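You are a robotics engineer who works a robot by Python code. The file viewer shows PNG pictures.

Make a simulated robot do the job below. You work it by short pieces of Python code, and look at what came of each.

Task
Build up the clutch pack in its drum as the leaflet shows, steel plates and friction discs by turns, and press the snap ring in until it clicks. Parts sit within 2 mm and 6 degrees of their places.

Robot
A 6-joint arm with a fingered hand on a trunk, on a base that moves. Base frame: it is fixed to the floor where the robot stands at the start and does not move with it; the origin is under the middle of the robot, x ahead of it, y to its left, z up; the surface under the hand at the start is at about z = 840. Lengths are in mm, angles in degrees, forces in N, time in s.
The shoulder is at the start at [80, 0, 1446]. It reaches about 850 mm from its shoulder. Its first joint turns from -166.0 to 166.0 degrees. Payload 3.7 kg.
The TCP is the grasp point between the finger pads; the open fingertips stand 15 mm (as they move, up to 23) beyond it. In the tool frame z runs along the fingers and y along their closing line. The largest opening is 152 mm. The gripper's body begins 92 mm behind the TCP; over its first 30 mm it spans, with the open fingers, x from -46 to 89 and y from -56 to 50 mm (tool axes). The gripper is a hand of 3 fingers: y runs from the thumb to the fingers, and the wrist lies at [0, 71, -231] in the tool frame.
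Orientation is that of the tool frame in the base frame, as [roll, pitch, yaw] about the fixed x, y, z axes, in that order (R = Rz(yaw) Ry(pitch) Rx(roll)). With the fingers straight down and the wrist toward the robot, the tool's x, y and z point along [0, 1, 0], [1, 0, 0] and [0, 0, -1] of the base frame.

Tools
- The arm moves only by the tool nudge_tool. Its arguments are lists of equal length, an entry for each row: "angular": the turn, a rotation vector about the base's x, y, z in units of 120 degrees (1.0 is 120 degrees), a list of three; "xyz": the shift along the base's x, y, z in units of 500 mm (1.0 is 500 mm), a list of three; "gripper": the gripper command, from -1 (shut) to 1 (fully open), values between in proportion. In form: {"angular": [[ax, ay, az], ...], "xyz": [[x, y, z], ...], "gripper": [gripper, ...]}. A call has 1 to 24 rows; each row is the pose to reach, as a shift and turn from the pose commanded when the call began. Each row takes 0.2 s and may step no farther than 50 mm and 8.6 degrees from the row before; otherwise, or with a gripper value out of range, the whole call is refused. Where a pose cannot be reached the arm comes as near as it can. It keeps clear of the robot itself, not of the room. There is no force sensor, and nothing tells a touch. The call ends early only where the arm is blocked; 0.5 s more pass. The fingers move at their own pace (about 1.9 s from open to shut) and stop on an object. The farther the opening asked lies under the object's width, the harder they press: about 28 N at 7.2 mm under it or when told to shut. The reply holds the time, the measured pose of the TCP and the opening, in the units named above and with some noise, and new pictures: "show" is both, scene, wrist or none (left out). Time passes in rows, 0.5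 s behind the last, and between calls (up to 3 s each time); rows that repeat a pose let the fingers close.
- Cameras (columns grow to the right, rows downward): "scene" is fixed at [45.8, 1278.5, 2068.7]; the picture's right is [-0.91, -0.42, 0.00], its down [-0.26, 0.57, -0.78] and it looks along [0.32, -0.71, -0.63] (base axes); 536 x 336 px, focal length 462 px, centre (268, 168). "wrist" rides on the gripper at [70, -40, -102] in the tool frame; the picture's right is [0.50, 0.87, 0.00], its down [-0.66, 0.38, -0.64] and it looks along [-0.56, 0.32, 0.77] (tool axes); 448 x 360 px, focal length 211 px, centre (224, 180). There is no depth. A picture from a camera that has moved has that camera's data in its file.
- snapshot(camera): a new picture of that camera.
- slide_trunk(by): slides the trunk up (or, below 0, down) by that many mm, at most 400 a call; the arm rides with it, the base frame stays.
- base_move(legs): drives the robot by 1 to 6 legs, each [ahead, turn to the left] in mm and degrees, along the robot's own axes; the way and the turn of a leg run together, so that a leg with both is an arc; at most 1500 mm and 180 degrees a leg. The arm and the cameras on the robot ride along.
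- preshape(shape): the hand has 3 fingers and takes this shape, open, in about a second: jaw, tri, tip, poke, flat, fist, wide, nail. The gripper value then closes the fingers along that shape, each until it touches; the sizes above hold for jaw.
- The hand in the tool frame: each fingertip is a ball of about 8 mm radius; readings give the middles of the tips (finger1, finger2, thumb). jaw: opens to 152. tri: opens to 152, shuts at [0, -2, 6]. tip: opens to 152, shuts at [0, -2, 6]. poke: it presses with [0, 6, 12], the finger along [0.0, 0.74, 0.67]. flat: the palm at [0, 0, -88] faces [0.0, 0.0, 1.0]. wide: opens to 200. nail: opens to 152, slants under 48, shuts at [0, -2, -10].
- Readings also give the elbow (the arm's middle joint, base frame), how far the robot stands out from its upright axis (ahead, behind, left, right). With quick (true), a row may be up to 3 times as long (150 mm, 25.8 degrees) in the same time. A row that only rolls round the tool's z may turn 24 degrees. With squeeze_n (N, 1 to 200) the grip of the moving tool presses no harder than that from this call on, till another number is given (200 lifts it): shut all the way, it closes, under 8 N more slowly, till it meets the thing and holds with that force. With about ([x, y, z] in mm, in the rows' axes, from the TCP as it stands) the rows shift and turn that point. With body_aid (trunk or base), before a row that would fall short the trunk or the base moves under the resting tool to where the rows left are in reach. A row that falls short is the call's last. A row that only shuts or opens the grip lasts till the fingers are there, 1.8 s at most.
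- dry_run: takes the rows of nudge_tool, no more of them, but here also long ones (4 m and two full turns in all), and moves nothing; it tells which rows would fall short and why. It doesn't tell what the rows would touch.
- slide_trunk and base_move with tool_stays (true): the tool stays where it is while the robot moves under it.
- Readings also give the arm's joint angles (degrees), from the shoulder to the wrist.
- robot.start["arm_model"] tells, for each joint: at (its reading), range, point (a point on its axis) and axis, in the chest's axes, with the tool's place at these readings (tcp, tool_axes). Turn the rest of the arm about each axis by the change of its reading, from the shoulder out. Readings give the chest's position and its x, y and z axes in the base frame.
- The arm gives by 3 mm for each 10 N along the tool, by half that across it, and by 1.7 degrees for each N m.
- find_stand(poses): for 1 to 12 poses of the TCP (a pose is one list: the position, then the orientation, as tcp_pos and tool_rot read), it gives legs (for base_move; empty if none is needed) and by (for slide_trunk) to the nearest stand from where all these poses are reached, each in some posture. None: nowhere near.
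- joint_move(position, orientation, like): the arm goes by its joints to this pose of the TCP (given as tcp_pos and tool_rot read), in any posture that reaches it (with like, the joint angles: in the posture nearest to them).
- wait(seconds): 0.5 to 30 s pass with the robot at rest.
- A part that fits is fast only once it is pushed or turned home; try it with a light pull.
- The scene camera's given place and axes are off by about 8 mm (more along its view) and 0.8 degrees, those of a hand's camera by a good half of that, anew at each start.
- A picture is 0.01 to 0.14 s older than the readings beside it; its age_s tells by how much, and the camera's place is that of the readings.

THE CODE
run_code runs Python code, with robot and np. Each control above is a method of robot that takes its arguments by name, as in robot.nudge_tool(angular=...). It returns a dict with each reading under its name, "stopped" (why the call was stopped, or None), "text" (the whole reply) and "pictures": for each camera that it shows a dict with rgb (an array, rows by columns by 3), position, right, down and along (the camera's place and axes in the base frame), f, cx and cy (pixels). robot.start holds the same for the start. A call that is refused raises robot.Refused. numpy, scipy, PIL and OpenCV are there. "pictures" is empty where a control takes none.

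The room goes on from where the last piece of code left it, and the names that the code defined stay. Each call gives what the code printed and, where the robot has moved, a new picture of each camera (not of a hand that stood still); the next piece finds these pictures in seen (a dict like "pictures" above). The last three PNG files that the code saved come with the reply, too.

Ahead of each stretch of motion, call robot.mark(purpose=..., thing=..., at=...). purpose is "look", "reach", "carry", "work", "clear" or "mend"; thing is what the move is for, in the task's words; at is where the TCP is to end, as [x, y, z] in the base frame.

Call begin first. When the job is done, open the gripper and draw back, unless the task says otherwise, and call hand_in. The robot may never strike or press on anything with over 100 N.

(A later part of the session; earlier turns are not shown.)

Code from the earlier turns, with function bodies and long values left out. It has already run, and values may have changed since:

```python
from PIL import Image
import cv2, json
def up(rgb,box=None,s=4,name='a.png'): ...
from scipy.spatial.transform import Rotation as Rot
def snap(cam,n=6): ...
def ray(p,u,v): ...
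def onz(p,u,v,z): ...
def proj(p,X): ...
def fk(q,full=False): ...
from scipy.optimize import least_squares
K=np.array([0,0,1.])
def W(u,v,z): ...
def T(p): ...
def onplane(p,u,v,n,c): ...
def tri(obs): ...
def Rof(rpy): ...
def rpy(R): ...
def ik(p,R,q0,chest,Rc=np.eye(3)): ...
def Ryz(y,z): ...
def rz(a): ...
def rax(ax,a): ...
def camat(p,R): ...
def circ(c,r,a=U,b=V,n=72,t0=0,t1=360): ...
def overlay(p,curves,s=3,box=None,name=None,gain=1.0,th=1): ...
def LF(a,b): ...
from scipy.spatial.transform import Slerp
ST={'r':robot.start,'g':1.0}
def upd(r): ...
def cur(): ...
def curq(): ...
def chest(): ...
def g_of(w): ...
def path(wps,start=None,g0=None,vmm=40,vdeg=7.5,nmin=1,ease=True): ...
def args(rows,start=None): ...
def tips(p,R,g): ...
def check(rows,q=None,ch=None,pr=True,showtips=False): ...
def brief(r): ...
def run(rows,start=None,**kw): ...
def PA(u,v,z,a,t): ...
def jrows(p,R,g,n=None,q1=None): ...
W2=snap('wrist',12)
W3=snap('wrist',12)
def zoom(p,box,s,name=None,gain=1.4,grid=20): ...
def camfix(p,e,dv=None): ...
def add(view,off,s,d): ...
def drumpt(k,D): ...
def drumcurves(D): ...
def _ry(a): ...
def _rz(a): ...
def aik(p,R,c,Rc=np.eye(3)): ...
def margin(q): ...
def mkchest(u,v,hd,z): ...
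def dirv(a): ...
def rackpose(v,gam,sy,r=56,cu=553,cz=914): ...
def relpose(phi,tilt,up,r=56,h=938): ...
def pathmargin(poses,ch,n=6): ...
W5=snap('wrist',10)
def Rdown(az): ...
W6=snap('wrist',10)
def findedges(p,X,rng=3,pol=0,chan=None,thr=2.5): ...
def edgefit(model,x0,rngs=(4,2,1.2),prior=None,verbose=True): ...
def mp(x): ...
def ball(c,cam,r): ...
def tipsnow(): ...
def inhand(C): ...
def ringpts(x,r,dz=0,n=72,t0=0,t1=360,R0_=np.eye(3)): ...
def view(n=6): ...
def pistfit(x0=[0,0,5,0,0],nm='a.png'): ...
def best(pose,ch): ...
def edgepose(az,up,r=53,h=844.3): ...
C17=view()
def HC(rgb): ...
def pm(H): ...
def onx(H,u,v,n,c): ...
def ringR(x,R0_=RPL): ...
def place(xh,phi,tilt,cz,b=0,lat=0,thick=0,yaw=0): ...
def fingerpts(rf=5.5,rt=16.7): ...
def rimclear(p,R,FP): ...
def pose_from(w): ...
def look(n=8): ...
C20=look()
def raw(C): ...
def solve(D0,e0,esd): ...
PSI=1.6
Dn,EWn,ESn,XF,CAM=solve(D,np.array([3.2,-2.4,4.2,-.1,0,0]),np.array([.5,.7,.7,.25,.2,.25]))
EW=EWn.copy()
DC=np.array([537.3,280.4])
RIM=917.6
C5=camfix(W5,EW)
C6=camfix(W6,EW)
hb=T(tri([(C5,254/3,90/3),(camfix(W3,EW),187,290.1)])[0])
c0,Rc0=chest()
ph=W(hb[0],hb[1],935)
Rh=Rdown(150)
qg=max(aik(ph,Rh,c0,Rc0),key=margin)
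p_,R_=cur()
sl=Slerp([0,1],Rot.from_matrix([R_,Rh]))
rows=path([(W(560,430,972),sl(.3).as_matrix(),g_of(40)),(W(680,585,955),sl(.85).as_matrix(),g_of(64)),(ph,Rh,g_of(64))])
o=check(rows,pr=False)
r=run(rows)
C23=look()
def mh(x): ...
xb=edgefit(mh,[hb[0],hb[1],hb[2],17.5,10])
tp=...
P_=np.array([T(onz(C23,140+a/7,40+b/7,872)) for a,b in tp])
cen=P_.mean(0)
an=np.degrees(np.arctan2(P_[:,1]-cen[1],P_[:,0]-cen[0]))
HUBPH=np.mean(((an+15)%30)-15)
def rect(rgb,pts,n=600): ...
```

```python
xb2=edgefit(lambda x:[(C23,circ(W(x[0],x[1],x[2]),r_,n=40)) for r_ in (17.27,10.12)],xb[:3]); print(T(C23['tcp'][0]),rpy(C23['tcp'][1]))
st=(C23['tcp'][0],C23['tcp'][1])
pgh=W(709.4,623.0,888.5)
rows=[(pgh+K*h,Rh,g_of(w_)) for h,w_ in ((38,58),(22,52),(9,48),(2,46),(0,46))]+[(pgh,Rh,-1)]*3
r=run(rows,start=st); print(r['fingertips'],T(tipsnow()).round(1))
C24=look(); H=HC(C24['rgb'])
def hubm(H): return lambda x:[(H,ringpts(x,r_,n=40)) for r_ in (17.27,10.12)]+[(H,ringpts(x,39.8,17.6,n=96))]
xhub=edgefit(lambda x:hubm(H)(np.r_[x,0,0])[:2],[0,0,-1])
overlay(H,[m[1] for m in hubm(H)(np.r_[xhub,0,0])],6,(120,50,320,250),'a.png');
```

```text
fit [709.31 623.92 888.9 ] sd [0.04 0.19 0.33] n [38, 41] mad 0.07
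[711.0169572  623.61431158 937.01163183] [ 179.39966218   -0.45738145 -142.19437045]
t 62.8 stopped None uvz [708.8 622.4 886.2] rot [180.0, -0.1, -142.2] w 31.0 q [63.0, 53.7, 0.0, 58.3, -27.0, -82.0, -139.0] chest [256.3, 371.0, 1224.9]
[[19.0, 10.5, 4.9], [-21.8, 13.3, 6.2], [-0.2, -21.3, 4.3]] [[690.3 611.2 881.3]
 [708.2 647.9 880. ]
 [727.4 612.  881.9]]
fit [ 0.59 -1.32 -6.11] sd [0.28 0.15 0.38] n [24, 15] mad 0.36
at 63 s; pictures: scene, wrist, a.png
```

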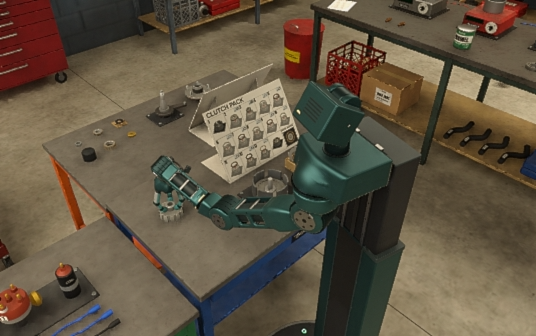

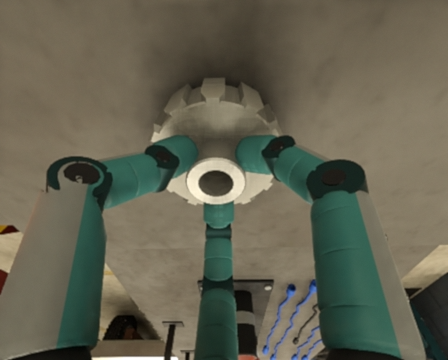

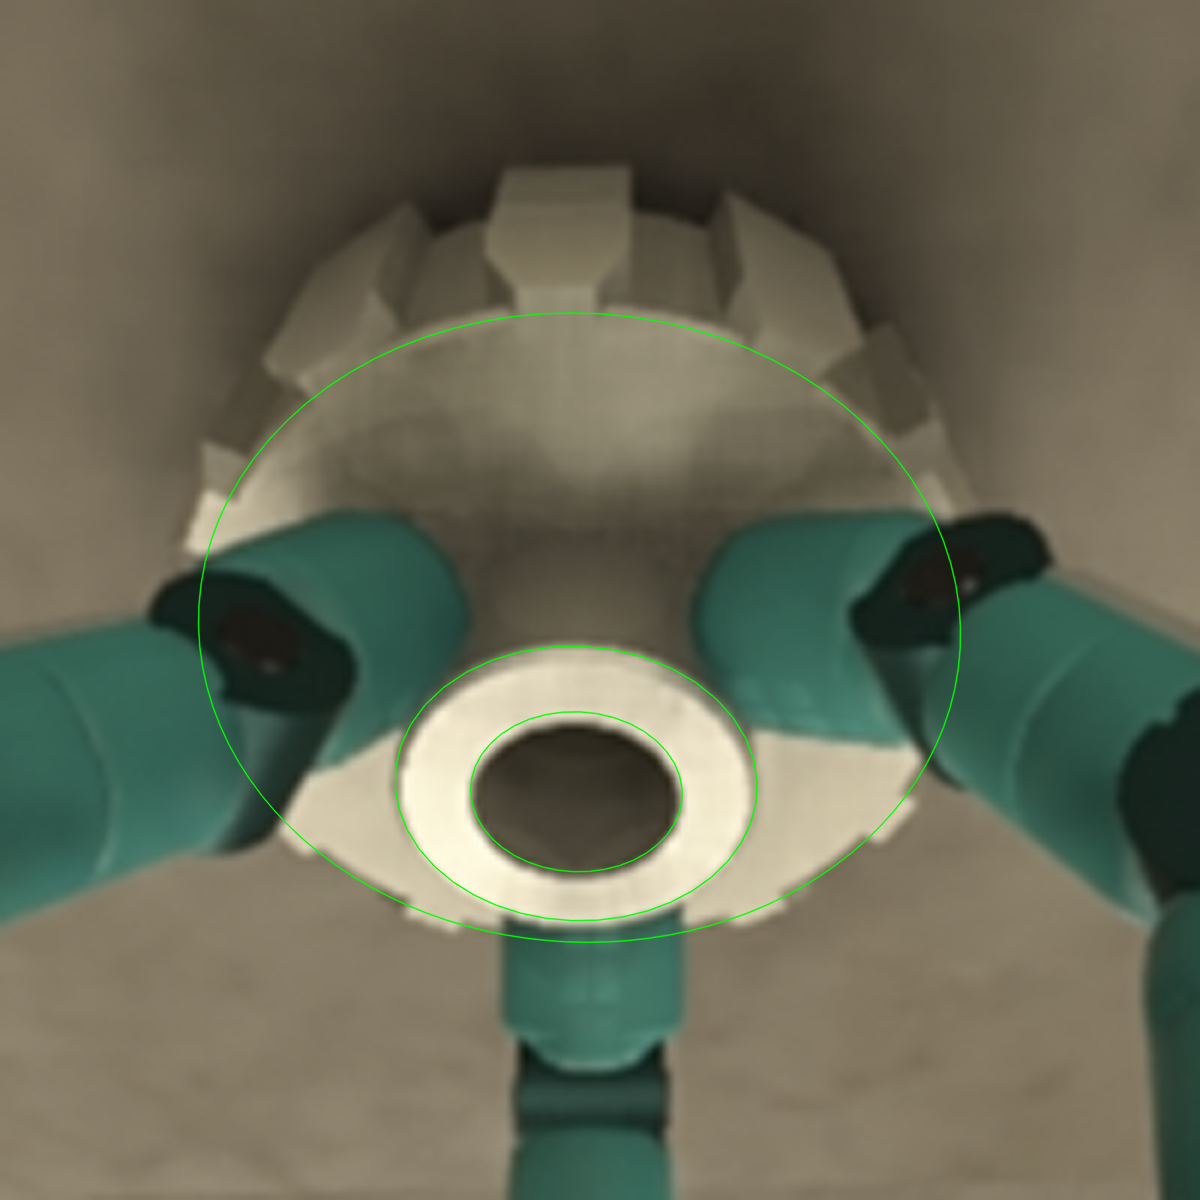

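```python
robot.mark(purpose='carry',thing='hub',at=W(DC[0],DC[1],925).tolist())
r=upd(robot.slide_trunk(by=108)); brief(r)
C25=look(); H=HC(C25['rgb'])
def loc(x,P,R0_=np.eye(3)): return np.array(x[:3])+np.asarray(P,float)@ringR(x,R0_).T
def seg(a,b,n=4): return np.linspace(a,b,n)
def hubmodel(x,H,hb_=17.6,rr=39.8,rt=42.8):
    out=[(H,ringpts(x,r_,n=40)) for r_ in (17.27,10.12)]
    for k in range(12):
        a=30*k; out.append((H,ringpts(x,rr,hb_,n=3,t0=a+10,t1=a+20)))
        e=np.array([np.cos(np.radians(a)),np.sin(np.radians(a)),0]); s=np.cross(K,e)
        out.append((H,loc(x,seg(e*rt-s*2+K*hb_,e*rt+s*2+K*hb_,3))))
    return out
xhub=edgefit(lambda x:hubmodel(x,H),[0,-1,-5,0,0,-2],rngs=(3,2,1.2))
overlay(H,[m[1] for m in hubmodel(xhub,H)],6,(120,50,320,250),'a.png');
# the same model on the earlier picture, hub standing on the table
Hc=inhand(C23) if False else C23
xw=edgefit(lambda x:hubmodel(np.r_[W(x[0],x[1],x[2]),0,0,x[3]-22.3],C23,-x[4],x[5],x[6]),[709.4,623.5,889.5,1.9,17.6,39.8,42.8],rngs=(2,1.2))
```

```text
t 64.8 stopped None uvz [710.3 621.7 995.1] rot [-179.9, -0.2, -142.2] w 31.1 q [63.0, 53.8, 0.0, 58.5, -27.1, -82.3, -139.1] chest [256.5, 370.1, 1332.3]
fit [  1.91  -2.2   -8.78  -1.3    1.01 -33.23] sd [0.15 0.1  0.21 0.43 0.37 3.8 ] n [16, 36, 4, 0, 2, 0, 0, 3, 0, 0, 1, 1, 0, 0, 0, 0, 0, 0, 0, 2, 0, 0, 0, 0, 3, 0] mad 0.29
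fit [709.3  623.9  888.92   1.14  19.82  41.04  43.72] sd [0.03 0.19 0.34 1.51 0.15 0.11 0.11] n [38, 41, 4, 2, 4, 3, 4, 3, 4, 3, 4, 3, 0, 3, 4, 0, 3, 3, 0, 3, 2, 3, 4, 3, 4, 3] mad 0.07
at 65 s; pictures: scene, wrist, a.png
```

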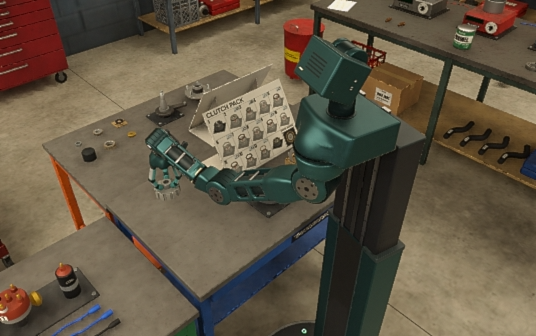

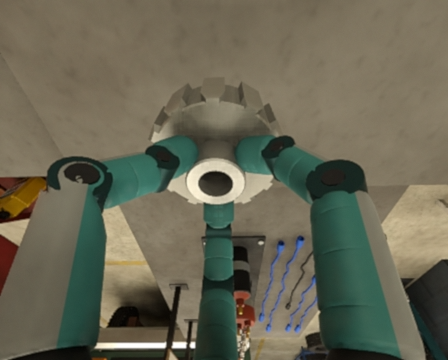

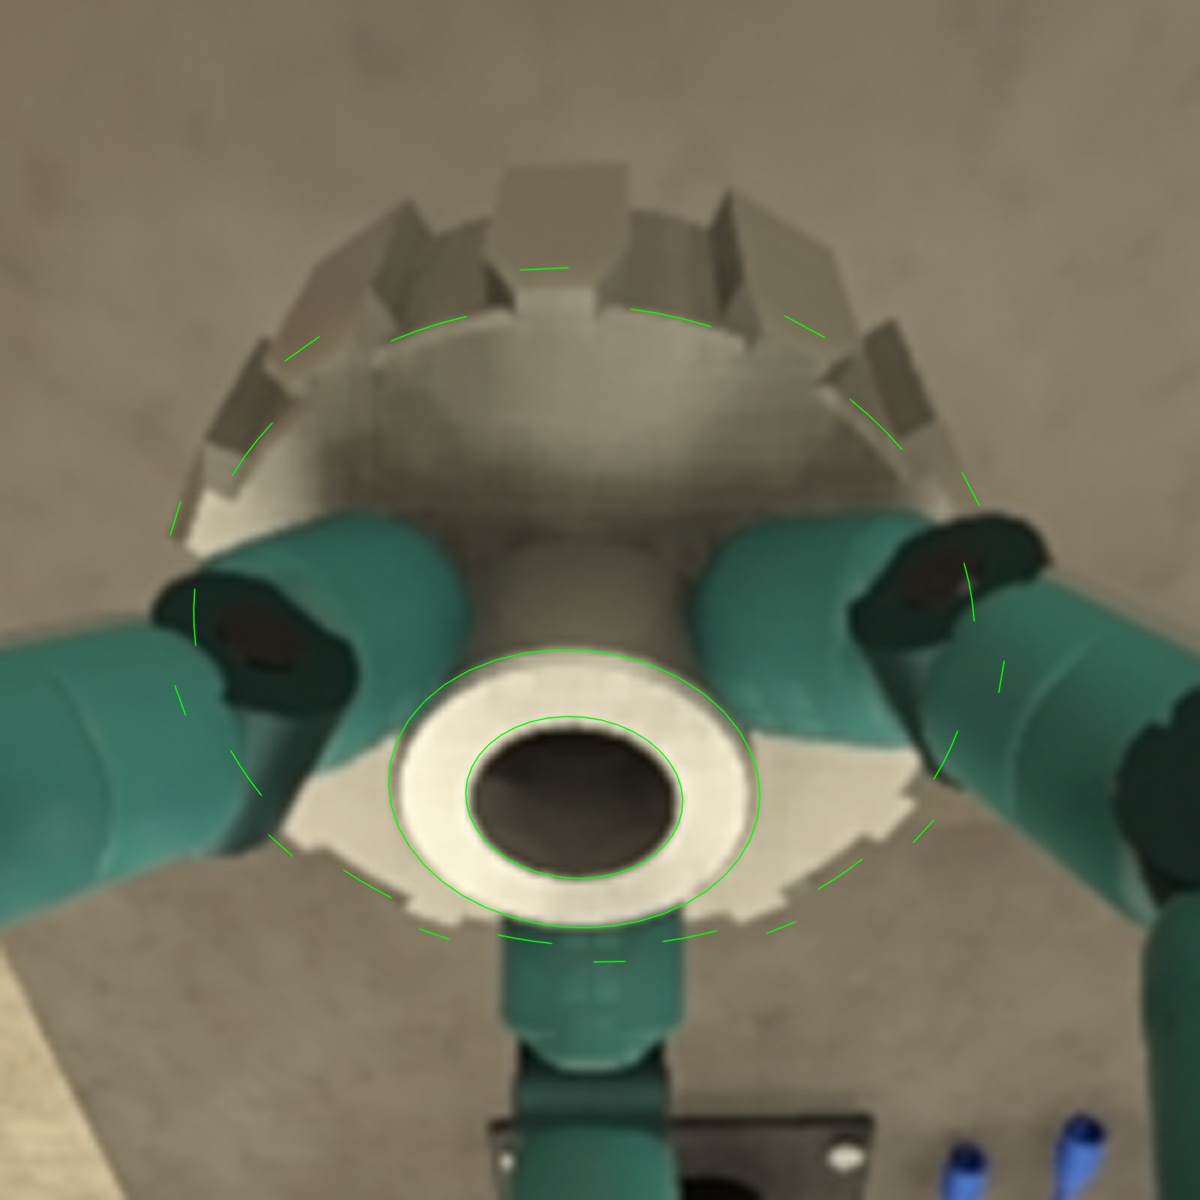

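```python
hm=lambda x,H:hubmodel(x,H,19.8,41.0,43.7)
xhub=edgefit(lambda x:hm(x,H),[-0.8,-0.3,-4.2,0,0,-2],rngs=(1.6,1.2,1))
overlay(H,[m[1] for m in hm(xhub,H)],6,(120,50,320,250),'a.png');
H24=HC(C24['rgb']); edgefit(lambda x:hm(x,H24),xhub,rngs=(1.6,1.2,1))
p,R=C24['tcp']; print(R.T@(W(709.3,623.9,888.9)-p))
```

```text
fit [-1.5  -0.51 -5.14  0.64  1.96 -1.46] sd [0.11 0.06 0.15 0.15 0.14 2.47] n [29, 41, 2, 3, 1, 0, 1, 0, 4, 3, 1, 3, 1, 0, 4, 3, 0, 1, 0, 0, 4, 0, 4, 0, 4, 0] mad 0.17
fit [-0.99 -0.59 -5.51  0.5   1.3  11.27] sd [0.2  0.1  0.26 0.29 0.26 4.91] n [20, 41, 1, 0, 0, 0, 1, 0, 3, 0, 0, 0, 2, 0, 0, 0, 0, 0, 1, 1, 4, 0, 1, 0, 0, 0] mad 0.16
[-1.75907534  0.28950851 -2.65236059]
at 65 s; pictures: a.png
```

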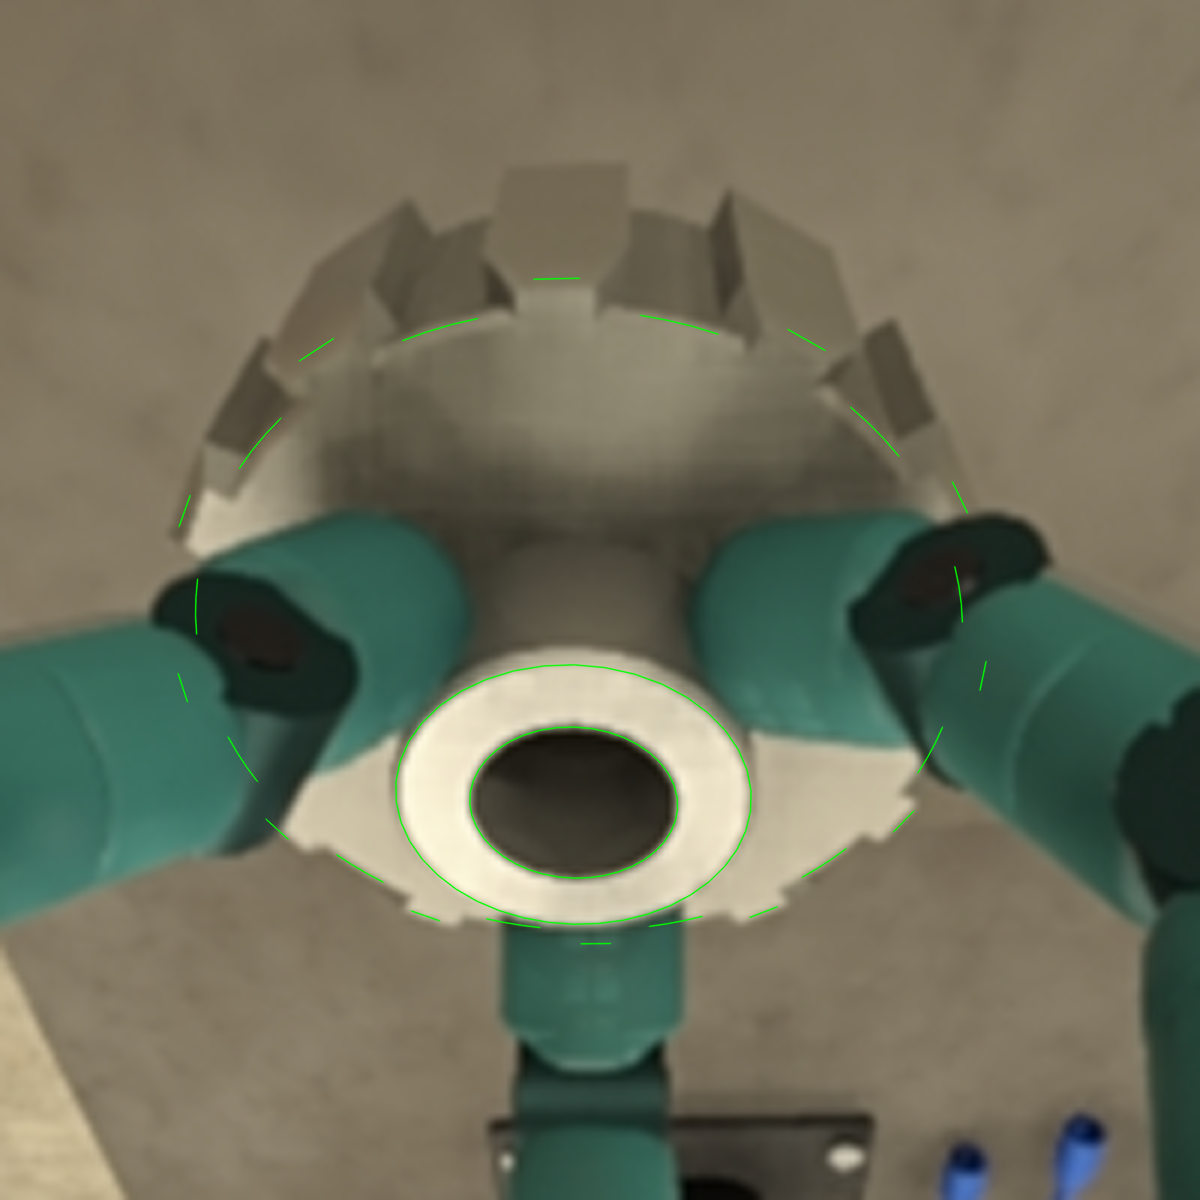

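```python
hoff=np.array([-1.7,0.1,0]); Rd=Rdown(105.0)
ptop=W(DC[0],DC[1],983)-Rd@hoff
rows=path([(W(610,450,996),Rdown(126),-1),(W(548,305,993),Rdown(108),-1),(ptop,Rd,-1)],start=C25['tcp'],vmm=36)
o=check(rows,pr=False); print(max(e for q,e in o),min(margin(q) for q,e in o),o[-1][0].round(0))
r=run(rows,start=C25['tcp'])
C26=look()
def drumedges(C,d,D=D,sel=None):
    """rim top faces as polygon edges, shifted by d (table axes)"""
    out=[]; c=W(DC[0]+d[0],DC[1]+d[1],RIM+d[2]); ps=PSI+(d[3] if len(d)>3 else 0)
    for k,a in enumerate(range(30,390,60)):
        if sel is not None and a%360 not in sel: continue
        for r_,h_ in ((65.5,8.27),(70.24,7.77)):
            an=np.linspace(a+h_,a+60-h_,4)+ps; V_=[c+r_*dirv(x) for x in an]
            for A,B in zip(V_[:-1],V_[1:]): out.append((C,seg(A+(B-A)*.12,A+(B-A)*.88,5)))
        for s_,a_ in ((1,a),(-1,a+60)):
            A=c+65.5*dirv(a_+s_*8.27+ps);B=c+70.24*dirv(a_+s_*7.77+ps); out.append((C,seg(A+(B-A)*.25,A+(B-A)*.75,3)))
    return out
dd=edgefit(lambda d:drumedges(C26,d),[0,0,0],rngs=(2,1.2,1),prior=lambda d:d/1.5,verbose=False); print(dd)
overlay(C26,[m[1] for m in drumedges(C26,dd)],6,(110,20,330,230),'a.png');
print(T(C26['tcp'][0]),T(ptop),rpy(C26['tcp'][1]))
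```

```text
6.869393187813723e-12 11.051811418298385 [ 100.   34.   98.  -31. -102. -143.]
t 67.5 stopped None uvz [534.9 281.  981.1] rot [-179.7, 0.7, 172.6] w 31.0 q [100.5, 33.1, 0.0, 98.6, -31.1, -102.0, -142.3] chest [256.0, 369.9, 1332.2]
[ 0.03004308 -0.34456934 -0.52023584]
[534.77074747 280.95287791 981.62980782] [535.683808   279.86341504 983.        ] [-179.80339122    0.59303066  172.57768462]
at 67 s; pictures: scene, wrist, a.png
```

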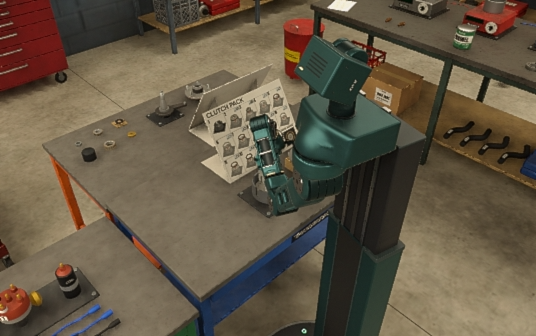

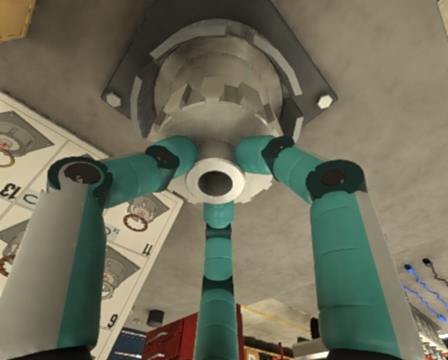

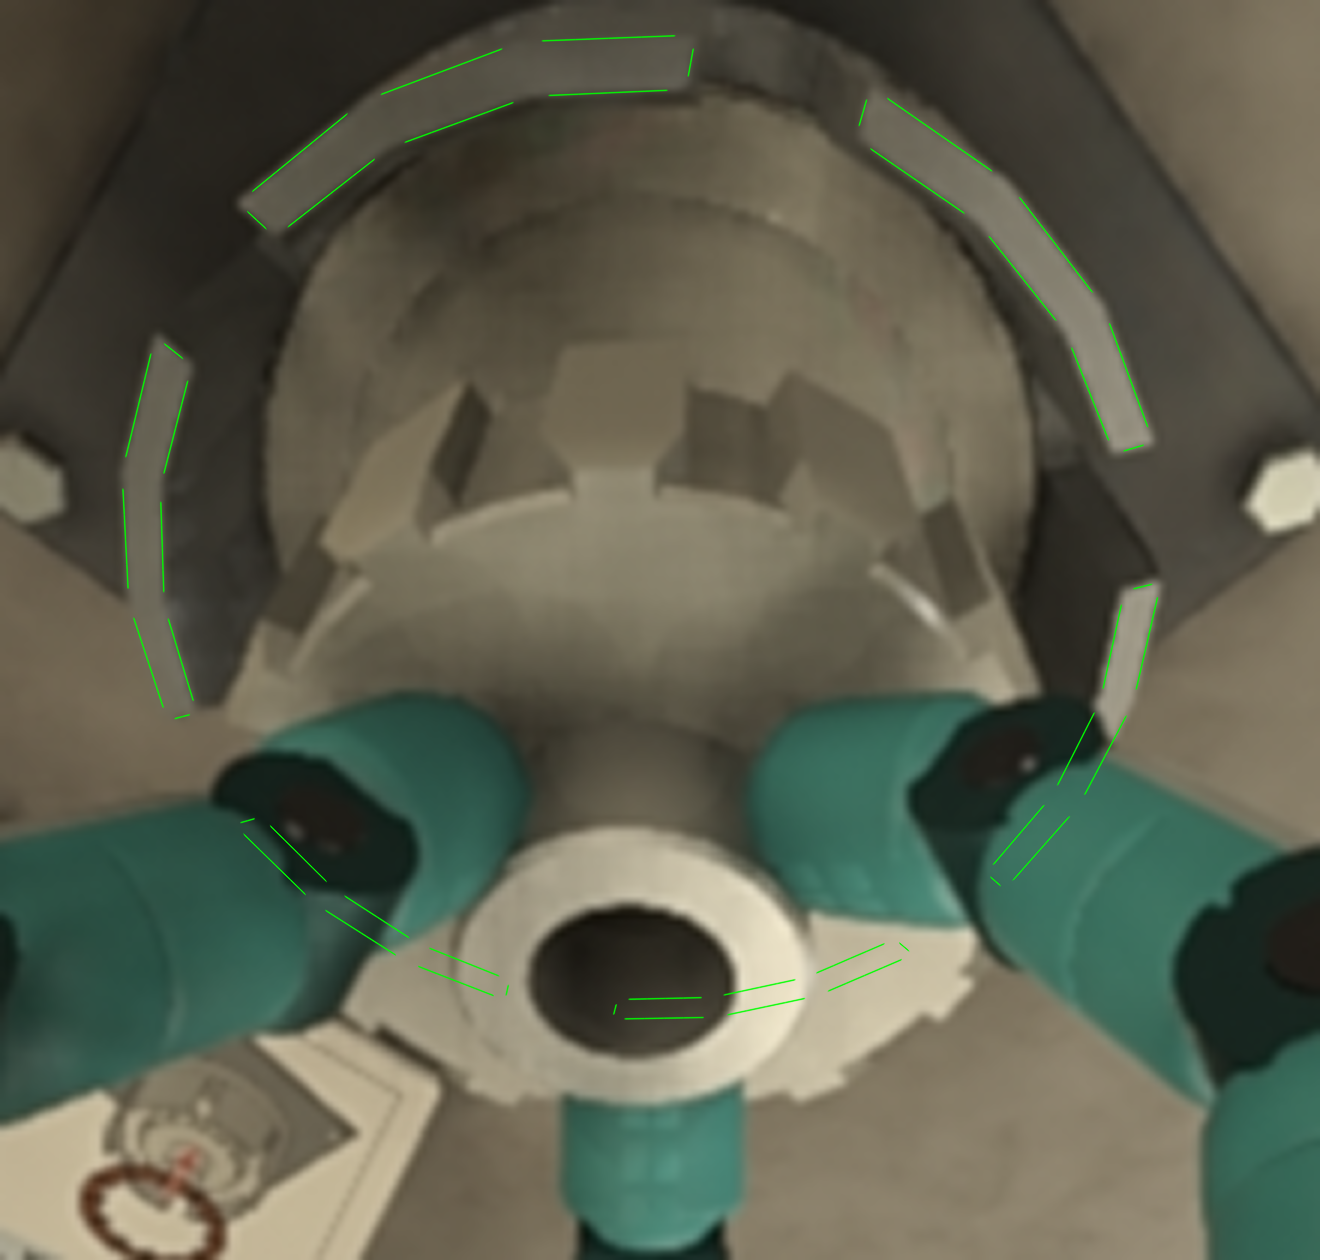

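```python
st=(C26['tcp'][0]-W(dd[0],dd[1],dd[2]),C26['tcp'][1])
pz_=lambda z:W(DC[0],DC[1],z)-Rd@hoff
rows=[(pz_(z),Rd,-1) for z in (979,975,971,967,963)]
r=run(rows,start=st)
C27=look(); H=HC(C27['rgb']); print(T(C27['tcp'][0]),rpy(C27['tcp'][1]))
edgefit(lambda x:hm(x,H)[:2],xhub,rngs=(2,1.2,1),prior=lambda x:(x-xhub)[3:]/.05)
dd=edgefit(lambda d:drumedges(C27,d,sel=(150,210,270)),[0,0,0],rngs=(2,1.2,1),prior=lambda d:d/1.5,verbose=False); print(dd)
```

```text
t 69.0 stopped None uvz [536.3 279.2 963.3] rot [-180.0, -0.1, 172.5] w 31.0 q [100.5, 32.1, 0.0, 95.7, -31.1, -99.2, -140.8] chest [256.0, 369.7, 1332.2]
[536.462972   279.04101083 963.04296539] [179.98327326  -0.23795866 172.54842191]
fit [-1.67 -0.67 -4.86  0.64  1.94 -1.46] sd [0.22 0.12 0.31 0.05 0.05 0.05] n [25, 41] mad 0.13
[ 0.4169159  -0.62722524 -0.46296076]
at 69 s; pictures: scene, wrist
```

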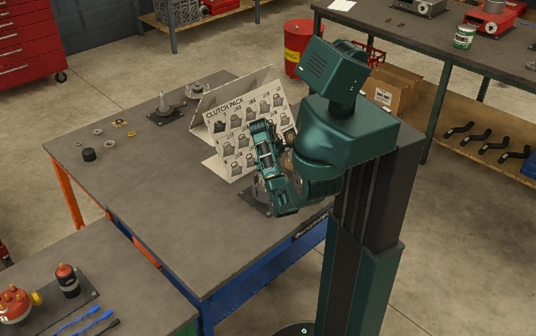

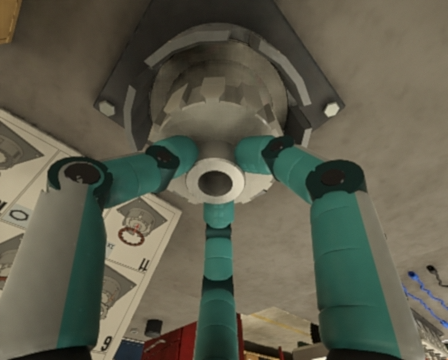

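```python
rows=[(pz_(z),Rd,-1) for z in (955,945,935,927,922,919,918)]
r=run(rows,start=ST['cmd'])
C28=look(); H=HC(C28['rgb']); print(T(C28['tcp'][0]),rpy(C28['tcp'][1]))
xh_=edgefit(lambda x:hm(x,H)[:2],xhub,rngs=(3,1.2,1),prior=lambda x:(x-xhub)[3:]/.05)
dd=edgefit(lambda d:drumedges(C28,d,sel=(150,210,270)),[0,0,0],rngs=(3,1.2,1),prior=lambda d:d/1.5,verbose=False); print(dd)
p,R=C28['tcp']; print('hub top',T(p+R@xh_[:3])-dd)
overlay(C28,[m[1] for m in drumedges(C28,dd)],5,(90,20,350,240),'a.png');
```

```text
t 70.9 stopped None uvz [535.6 278.1 925.2] rot [-179.7, 0.2, 172.6] w 31.4 q [100.6, 29.1, 0.0, 91.7, -30.6, -92.9, -137.2] chest [254.5, 371.8, 1332.6]
[535.1146739  278.70192475 925.10489005] [-1.79757376e+02  1.47472968e-01  1.72633511e+02]
fit [-1.15 -0.58 -5.67  0.64  1.94 -1.46] sd [0.24 0.14 0.35 0.05 0.05 0.05] n [25, 41] mad 0.25
[-0.20759223 -0.71501201  0.20618696]
hub top [536.55794968 279.17498049 930.56957276]
at 71 s; pictures: scene, wrist, a.png
```

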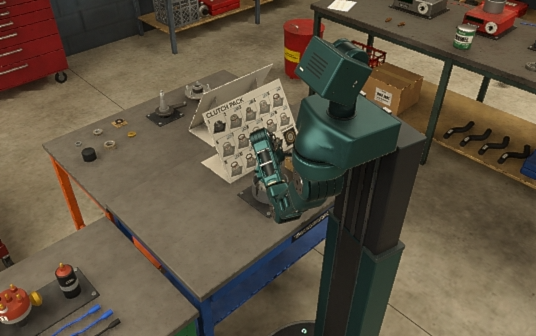

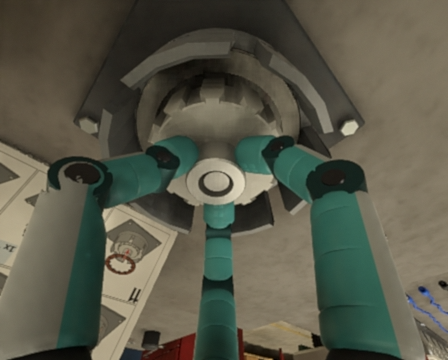

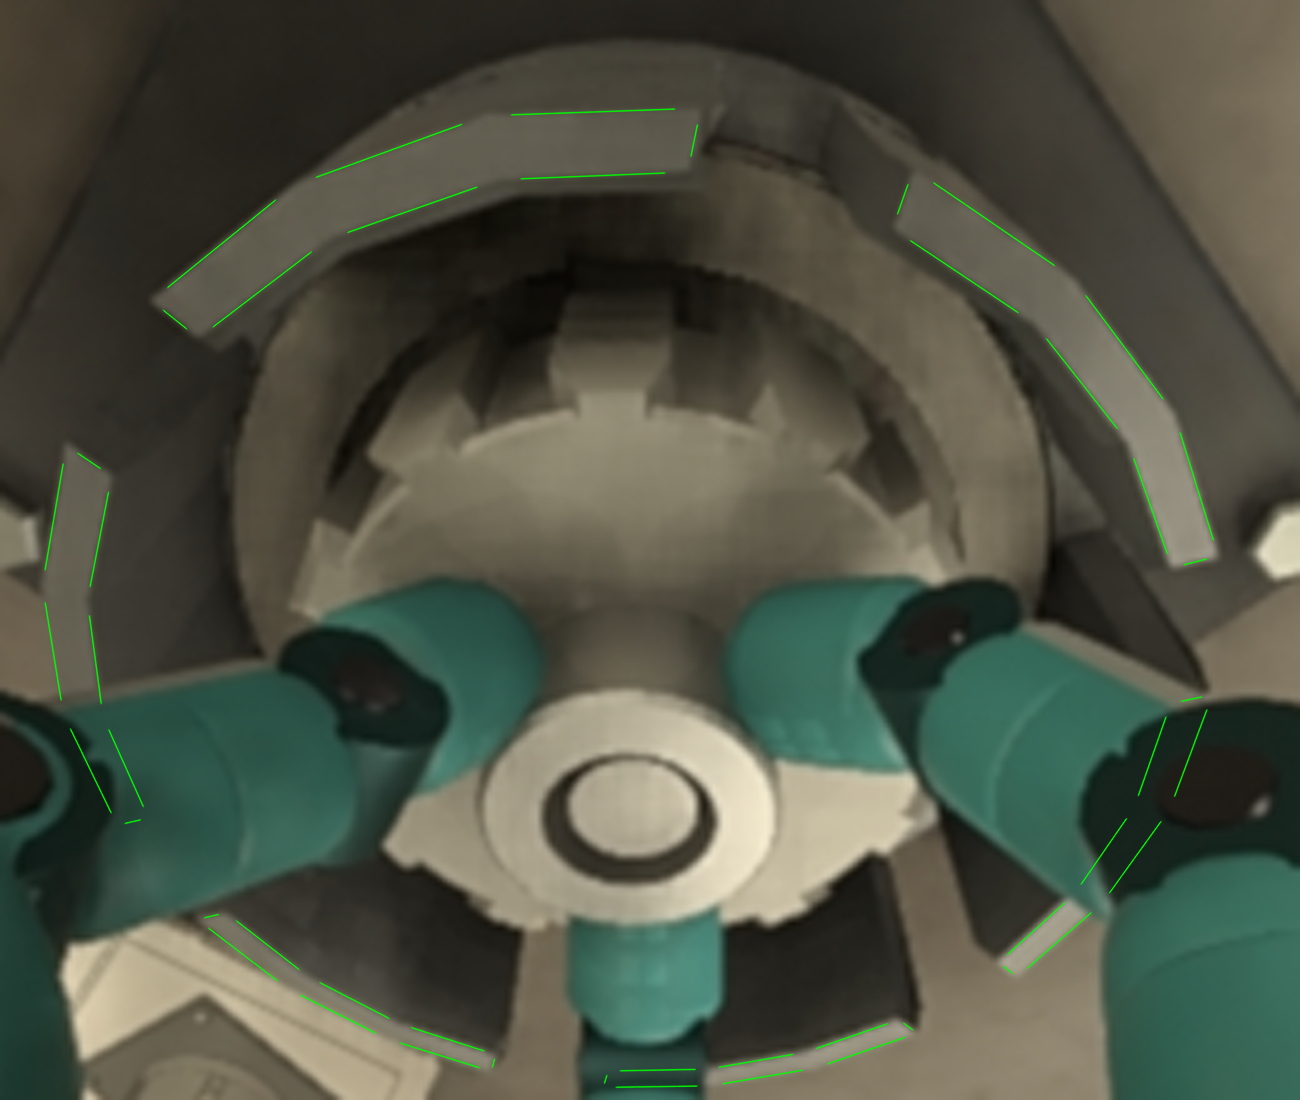

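```python
c=W(DC[0],DC[1],0)
ims=[]
for nm,box in (('W1',(320,0,448,110)),('W3',(185,85,255,160)),('W20',(230,105,305,175))):
    s=600//(box[3]-box[1]); im=overlay(CAM[nm],[circ(c+K*877.5,20.3),(circ(c+K*877.5,9),(255,0,0)),(circ(c+K*926.8,7.5),(255,0,0))],s,box); ims.append(cv2.resize(im,(int(im.shape[1]*600/im.shape[0]),600)))
Image.fromarray(np.hstack(ims)).save('a.png')
xs=edgefit(lambda x:[(CAM['W1'],circ(c+K*x[0],x[1],t0=100,t1=330)),(CAM['W3'],circ(c+K*x[0],x[1],t0=110,t1=400)),(CAM['W0'],circ(c+K*x[0],x[1],t0=100,t1=260))],[877.5,20.5],rngs=(1.5,1))
# hub height from its tooth corners
ch_=W(709.3,623.9,0)
def rz_from(C,u,v,az):
    o,d=ray(C,u,v); n=np.cross(K,dirv(az)); return o,d
for C,pts in ((C23,[(140+550/7,40+127/7),(140+549/7,40+210/7)]),(C24,[(120+568/6,50+167/6),(120+557/6,50+258/6),(120+556/6,50+287/6)])):
    for (u_,v_) in pts:
        print([ (z,round(float(np.linalg.norm((onz(C,u_,v_,z)-ch_)[:2])),1)) for z in (838,840,842,862,866,869,872)])
overlay(C17,[circ(W(709.3,623.9,z),r_) for z,r_ in ((840,45.5),(869,43.7),(888.9,17.3))],16,(180,25,240,90),'b.png');
```

```text
fit [879.39  21.27] sd [0.06 0.02] n [65, 73, 70] mad 0.24
[(838, 45.8), (840, 46.1), (842, 46.5), (862, 50.0), (866, 50.7), (869, 51.2), (872, 51.8)]
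[(838, 36.9), (840, 37.4), (842, 37.8), (862, 42.2), (866, 43.1), (869, 43.8), (872, 44.5)]
[(838, 45.0), (840, 45.5), (842, 46.0), (862, 51.1), (866, 52.1), (869, 52.8), (872, 53.6)]
[(838, 35.6), (840, 36.3), (842, 36.9), (862, 43.2), (866, 44.5), (869, 45.4), (872, 46.4)]
[(838, 32.5), (840, 33.1), (842, 33.8), (862, 40.5), (866, 41.9), (869, 42.9), (872, 43.9)]
at 71 s; pictures: a.png, b.png
```

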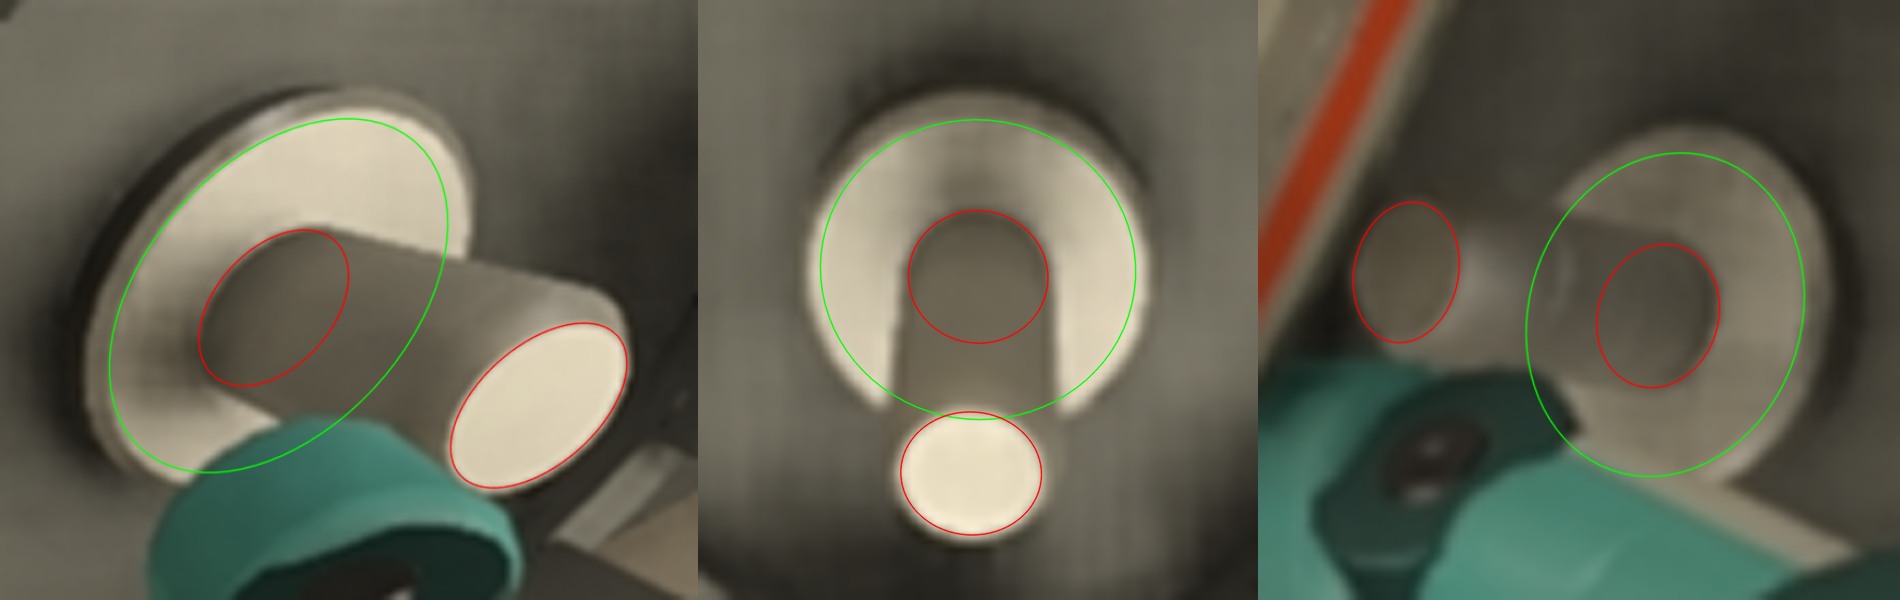

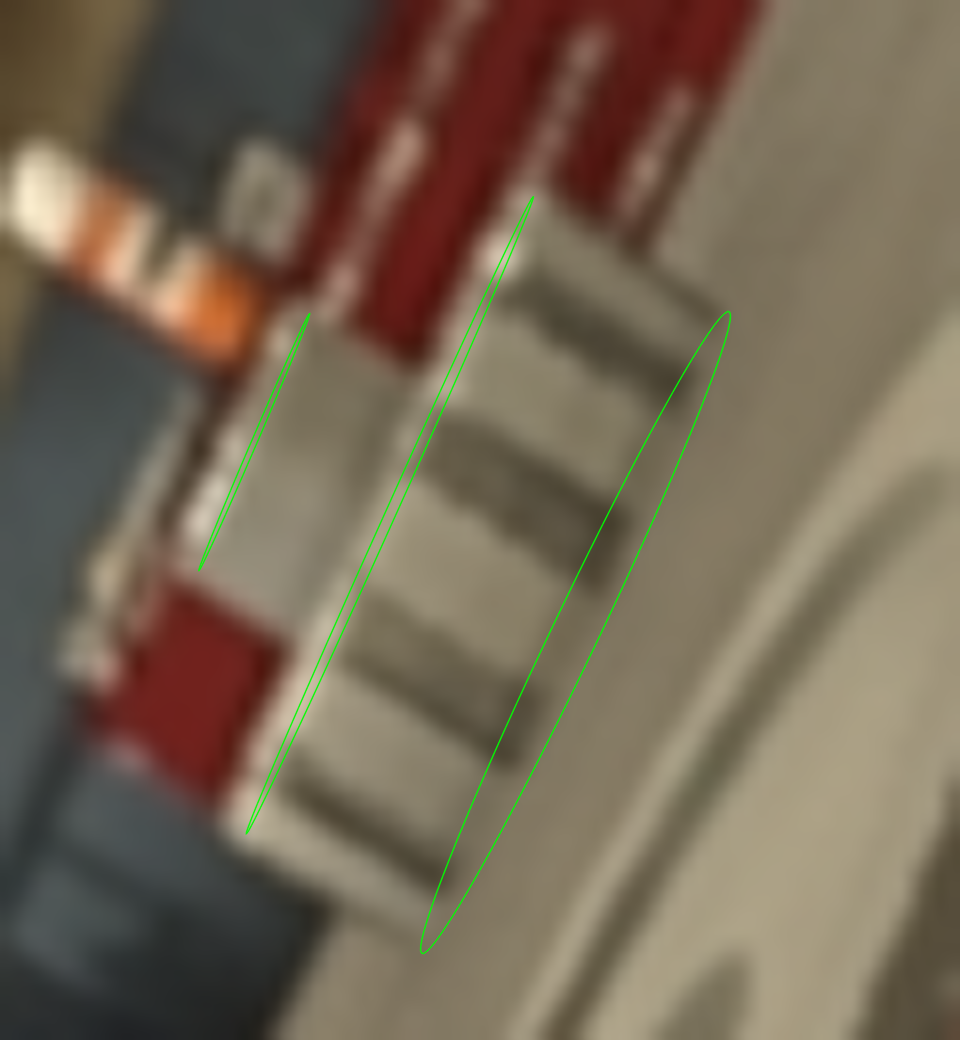

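```python
robot.mark(purpose='clear',thing='hub',at=pz_(1005).tolist())
rows=[(pz_(924),Rd,-1),(pz_(925),Rd,g_of(44)),(pz_(928),Rd,g_of(56)),(pz_(945),Rd,g_of(64)),(pz_(975),Rd,g_of(70)),(pz_(1000),Rd,g_of(70))]
print([ (q.round(0).tolist(),round(e,1)) for q,e in check(rows[-1:],pr=False)])
r=run(rows,start=ST['cmd'])
C29=look()
dd=edgefit(lambda d:drumedges(C29,d),[0,0,0],rngs=(2,1.2,1),prior=lambda d:d/1.5,verbose=False); print(dd)
def hubw(x,C): return hubmodel(np.r_[W(x[0],x[1],x[2]),0,0,x[3]-22.3],C,-19.8,41,43.7)
def hubsides(x,C):
    out=[]
    for k in range(12):
        e=dirv(x[3]+30*k); s=np.cross(K,e); c_=W(x[0],x[1],x[2]-19.8)
        for sg in (-1,1): out.append((C,seg(c_+e*41.4+s*sg*3.7,c_+e*43.2+s*sg*3.7,3)))
    return out
xw=edgefit(lambda x:hubw(x,C29)+hubsides(x,C29),[DC[0]+dd[0],DC[1]+dd[1],929.5,16.6],rngs=(2,1.2,1),verbose=False); print(xw, xw[:2]-DC-dd[:2],xw[2]-dd[2])
overlay(C29,[m[1] for m in hubw(xw,C29)+hubsides(xw,C29)]+[(circ(c+W(*dd)+K*875,62.1),(0,200,255))],7,(125,10,315,195),'a.png',1.2);
```

```text
[([100.0, 35.0, 98.0, -32.0, -104.0, -144.0], np.float64(0.0))]
t 73.2 stopped None uvz [536.3 279.5 999.3] rot [-179.9, -0.1, 172.5] w 69.3 q [100.3, 35.4, 0.0, 98.5, -31.9, -104.4, -144.0] chest [255.7, 369.5, 1332.3]
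[ 0.09291059 -0.56995881 -1.49712955]
[537.69638567 279.6097992  927.01506662  16.98889908] [ 0.30347507 -0.22024199] 928.5121961618158
at 73 s; pictures: scene, wrist, a.png
```

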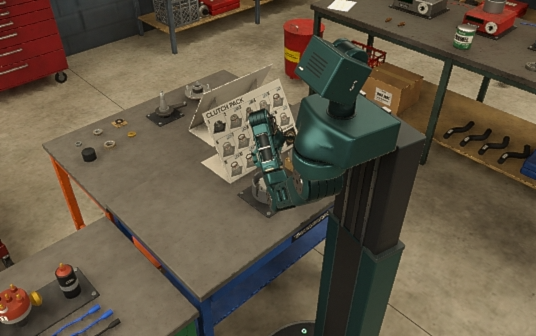

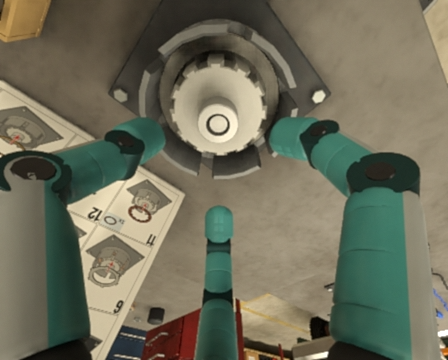

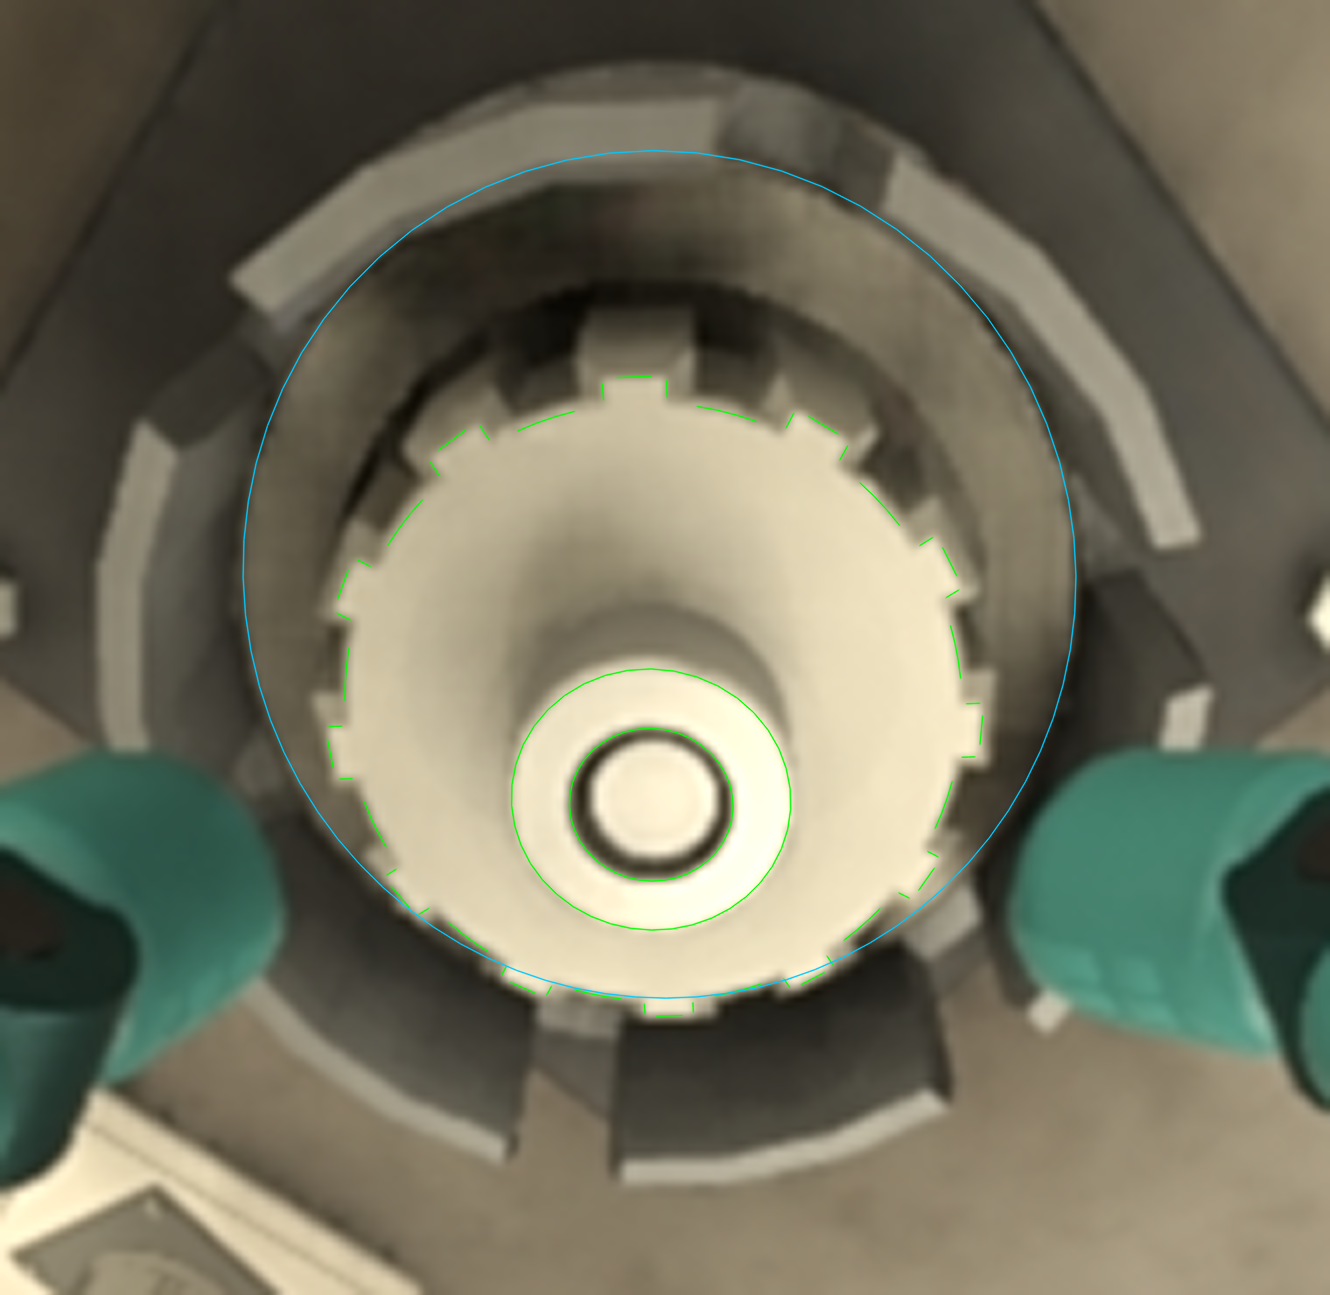

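```python
UU=dirv(PSI); VV=dirv(PSI+90)
def steel_outline(ro=62.3,ri=47.5,rt=70,hw=6.3,n=9):
    """polylines in the ring plane, tabs at 0,60,.. degrees"""
    L=[]; h=np.degrees(np.arcsin(hw/ro))
    for k in range(6):
        a=60*k; e=np.array([np.cos(np.radians(a)),np.sin(np.radians(a)),0]); s=np.cross(K,e)
        L.append(circ(np.zeros(3),ro,np.eye(3)[0],np.eye(3)[1],n,a+h+2,a+60-h-2))
        L.append(seg(e*rt-s*(hw-1.5),e*rt+s*(hw-1.5),4))
        for sg in (-1,1): L.append(seg(e*(ro+1.3)+s*sg*hw,e*(rt-1.3)+s*sg*hw,3))
    L.append(circ(np.zeros(3),ri,np.eye(3)[0],np.eye(3)[1],72)); return L
def rackring(x,L,dv=0):
    """x: u,v,z of the face's centre, spin, lean, yaw"""
    R=rz(x[5])@rax(UU,x[4])@np.stack([UU,K,-VV],1)@rz(x[3]); return [W(*x[:3])+(l+K*dv)@R.T for l in L]
x1=[553,100,915,0,0,0]
ims=[overlay(CAM['W1'],rackring(x1,steel_outline()),5,(50,105,260,340)),overlay(CAM['W0'],rackring(x1,steel_outline()),5,(50,110,260,345))]
Image.fromarray(np.hstack(ims)).save('a.png')
overlay(CAM['W2'],rackring(x1,steel_outline()),6,(0,0,200,100),'b.png');
```

```text
at 73 s; pictures: b.png
```

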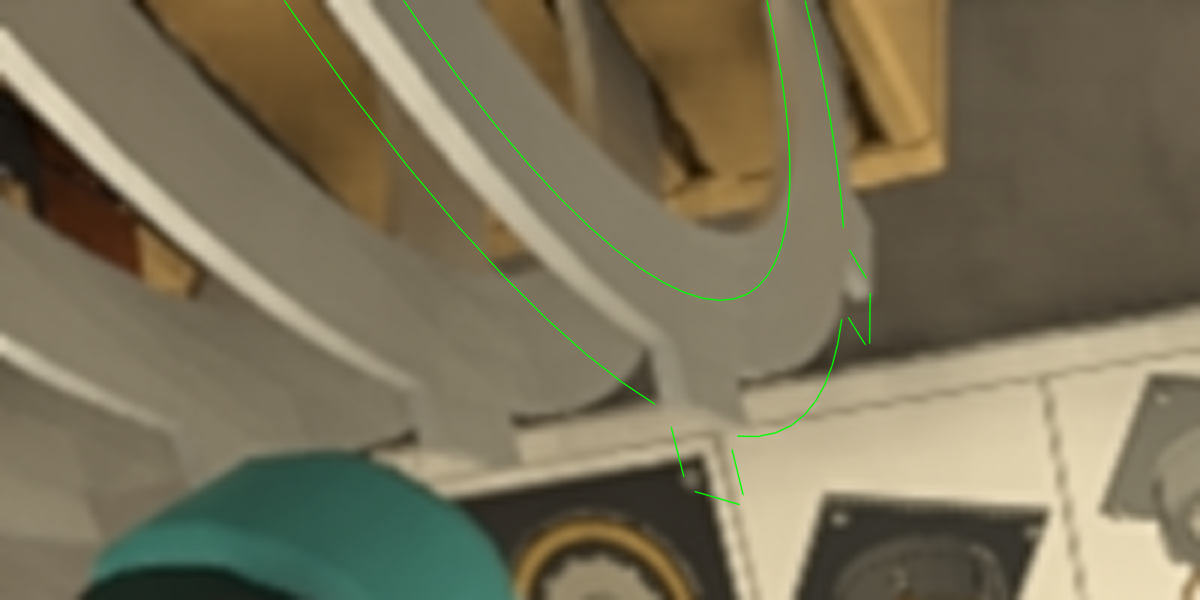

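```python
def tabpt(k,sg,outer,ro,rt,hw):
    e=np.array([np.cos(np.radians(k)),np.sin(np.radians(k)),0]); s=np.cross(K,e)
    return e*(rt if outer else np.sqrt(ro*ro-hw*hw))+s*sg*hw
obs=[('W1',(50,105),6,[(180,-1,1,0,503,355),(180,-1,0,0,546,385),(180,-1,1,1,490,372),(180,-1,0,1,533,398),(120,1,1,0,577,775),(120,-1,1,0,641,868),(120,1,1,1,556,790),(120,-1,1,1,622,880),(120,1,0,0,610,745),(120,1,0,1,593,757),(120,-1,0,0,678,842),(120,-1,0,1,660,855),(180,1,1,0,548,312),(180,1,0,0,575,328)]),
('W2',(0,0),6,[(60,1,0,0,672,345),(60,1,1,0,685,400),(60,-1,0,0,738,378),(60,-1,1,0,748,425),(0,1,1,0,872,295),(0,-1,1,0,873,230)])]
def f(x):
    r=[]
    for v,off,s,L in obs:
        for k,sg,ou,bk,a,b in L:
            X=rackring(x[:6],[tabpt(k,sg,ou,x[6],x[7],x[8])[None]],bk*x[9])[0][0]; r+=list(proj(CAM[v],X)-[off[0]+a/s,off[1]+b/s])
    return np.r_[np.array(r)/.3,(x[6]-62.3)/.5]
s=least_squares(f,[553,100,908,0,0,0,62.3,70,6.3,2.5],loss='soft_l1'); print(s.x.round(2),np.abs(s.fun).max()*.3)
x1=s.x[:6]; L=steel_outline(s.x[6],47.5,s.x[7],s.x[8])
overlay(CAM['W1'],rackring(x1,L),5,(50,105,260,340),'a.png')
overlay(CAM['W2'],rackring(x1,L),6,(0,0,200,100),'b.png');
```

```text
[ 5.5002e+02  1.0382e+02  9.1112e+02 -1.9000e-01  9.5000e-01 -3.8000e-01
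  6.1220e+01  6.6770e+01  6.5900e+00  3.4100e+00] 1.9109437751230018
at 73 s; pictures: a.png, b.png
```

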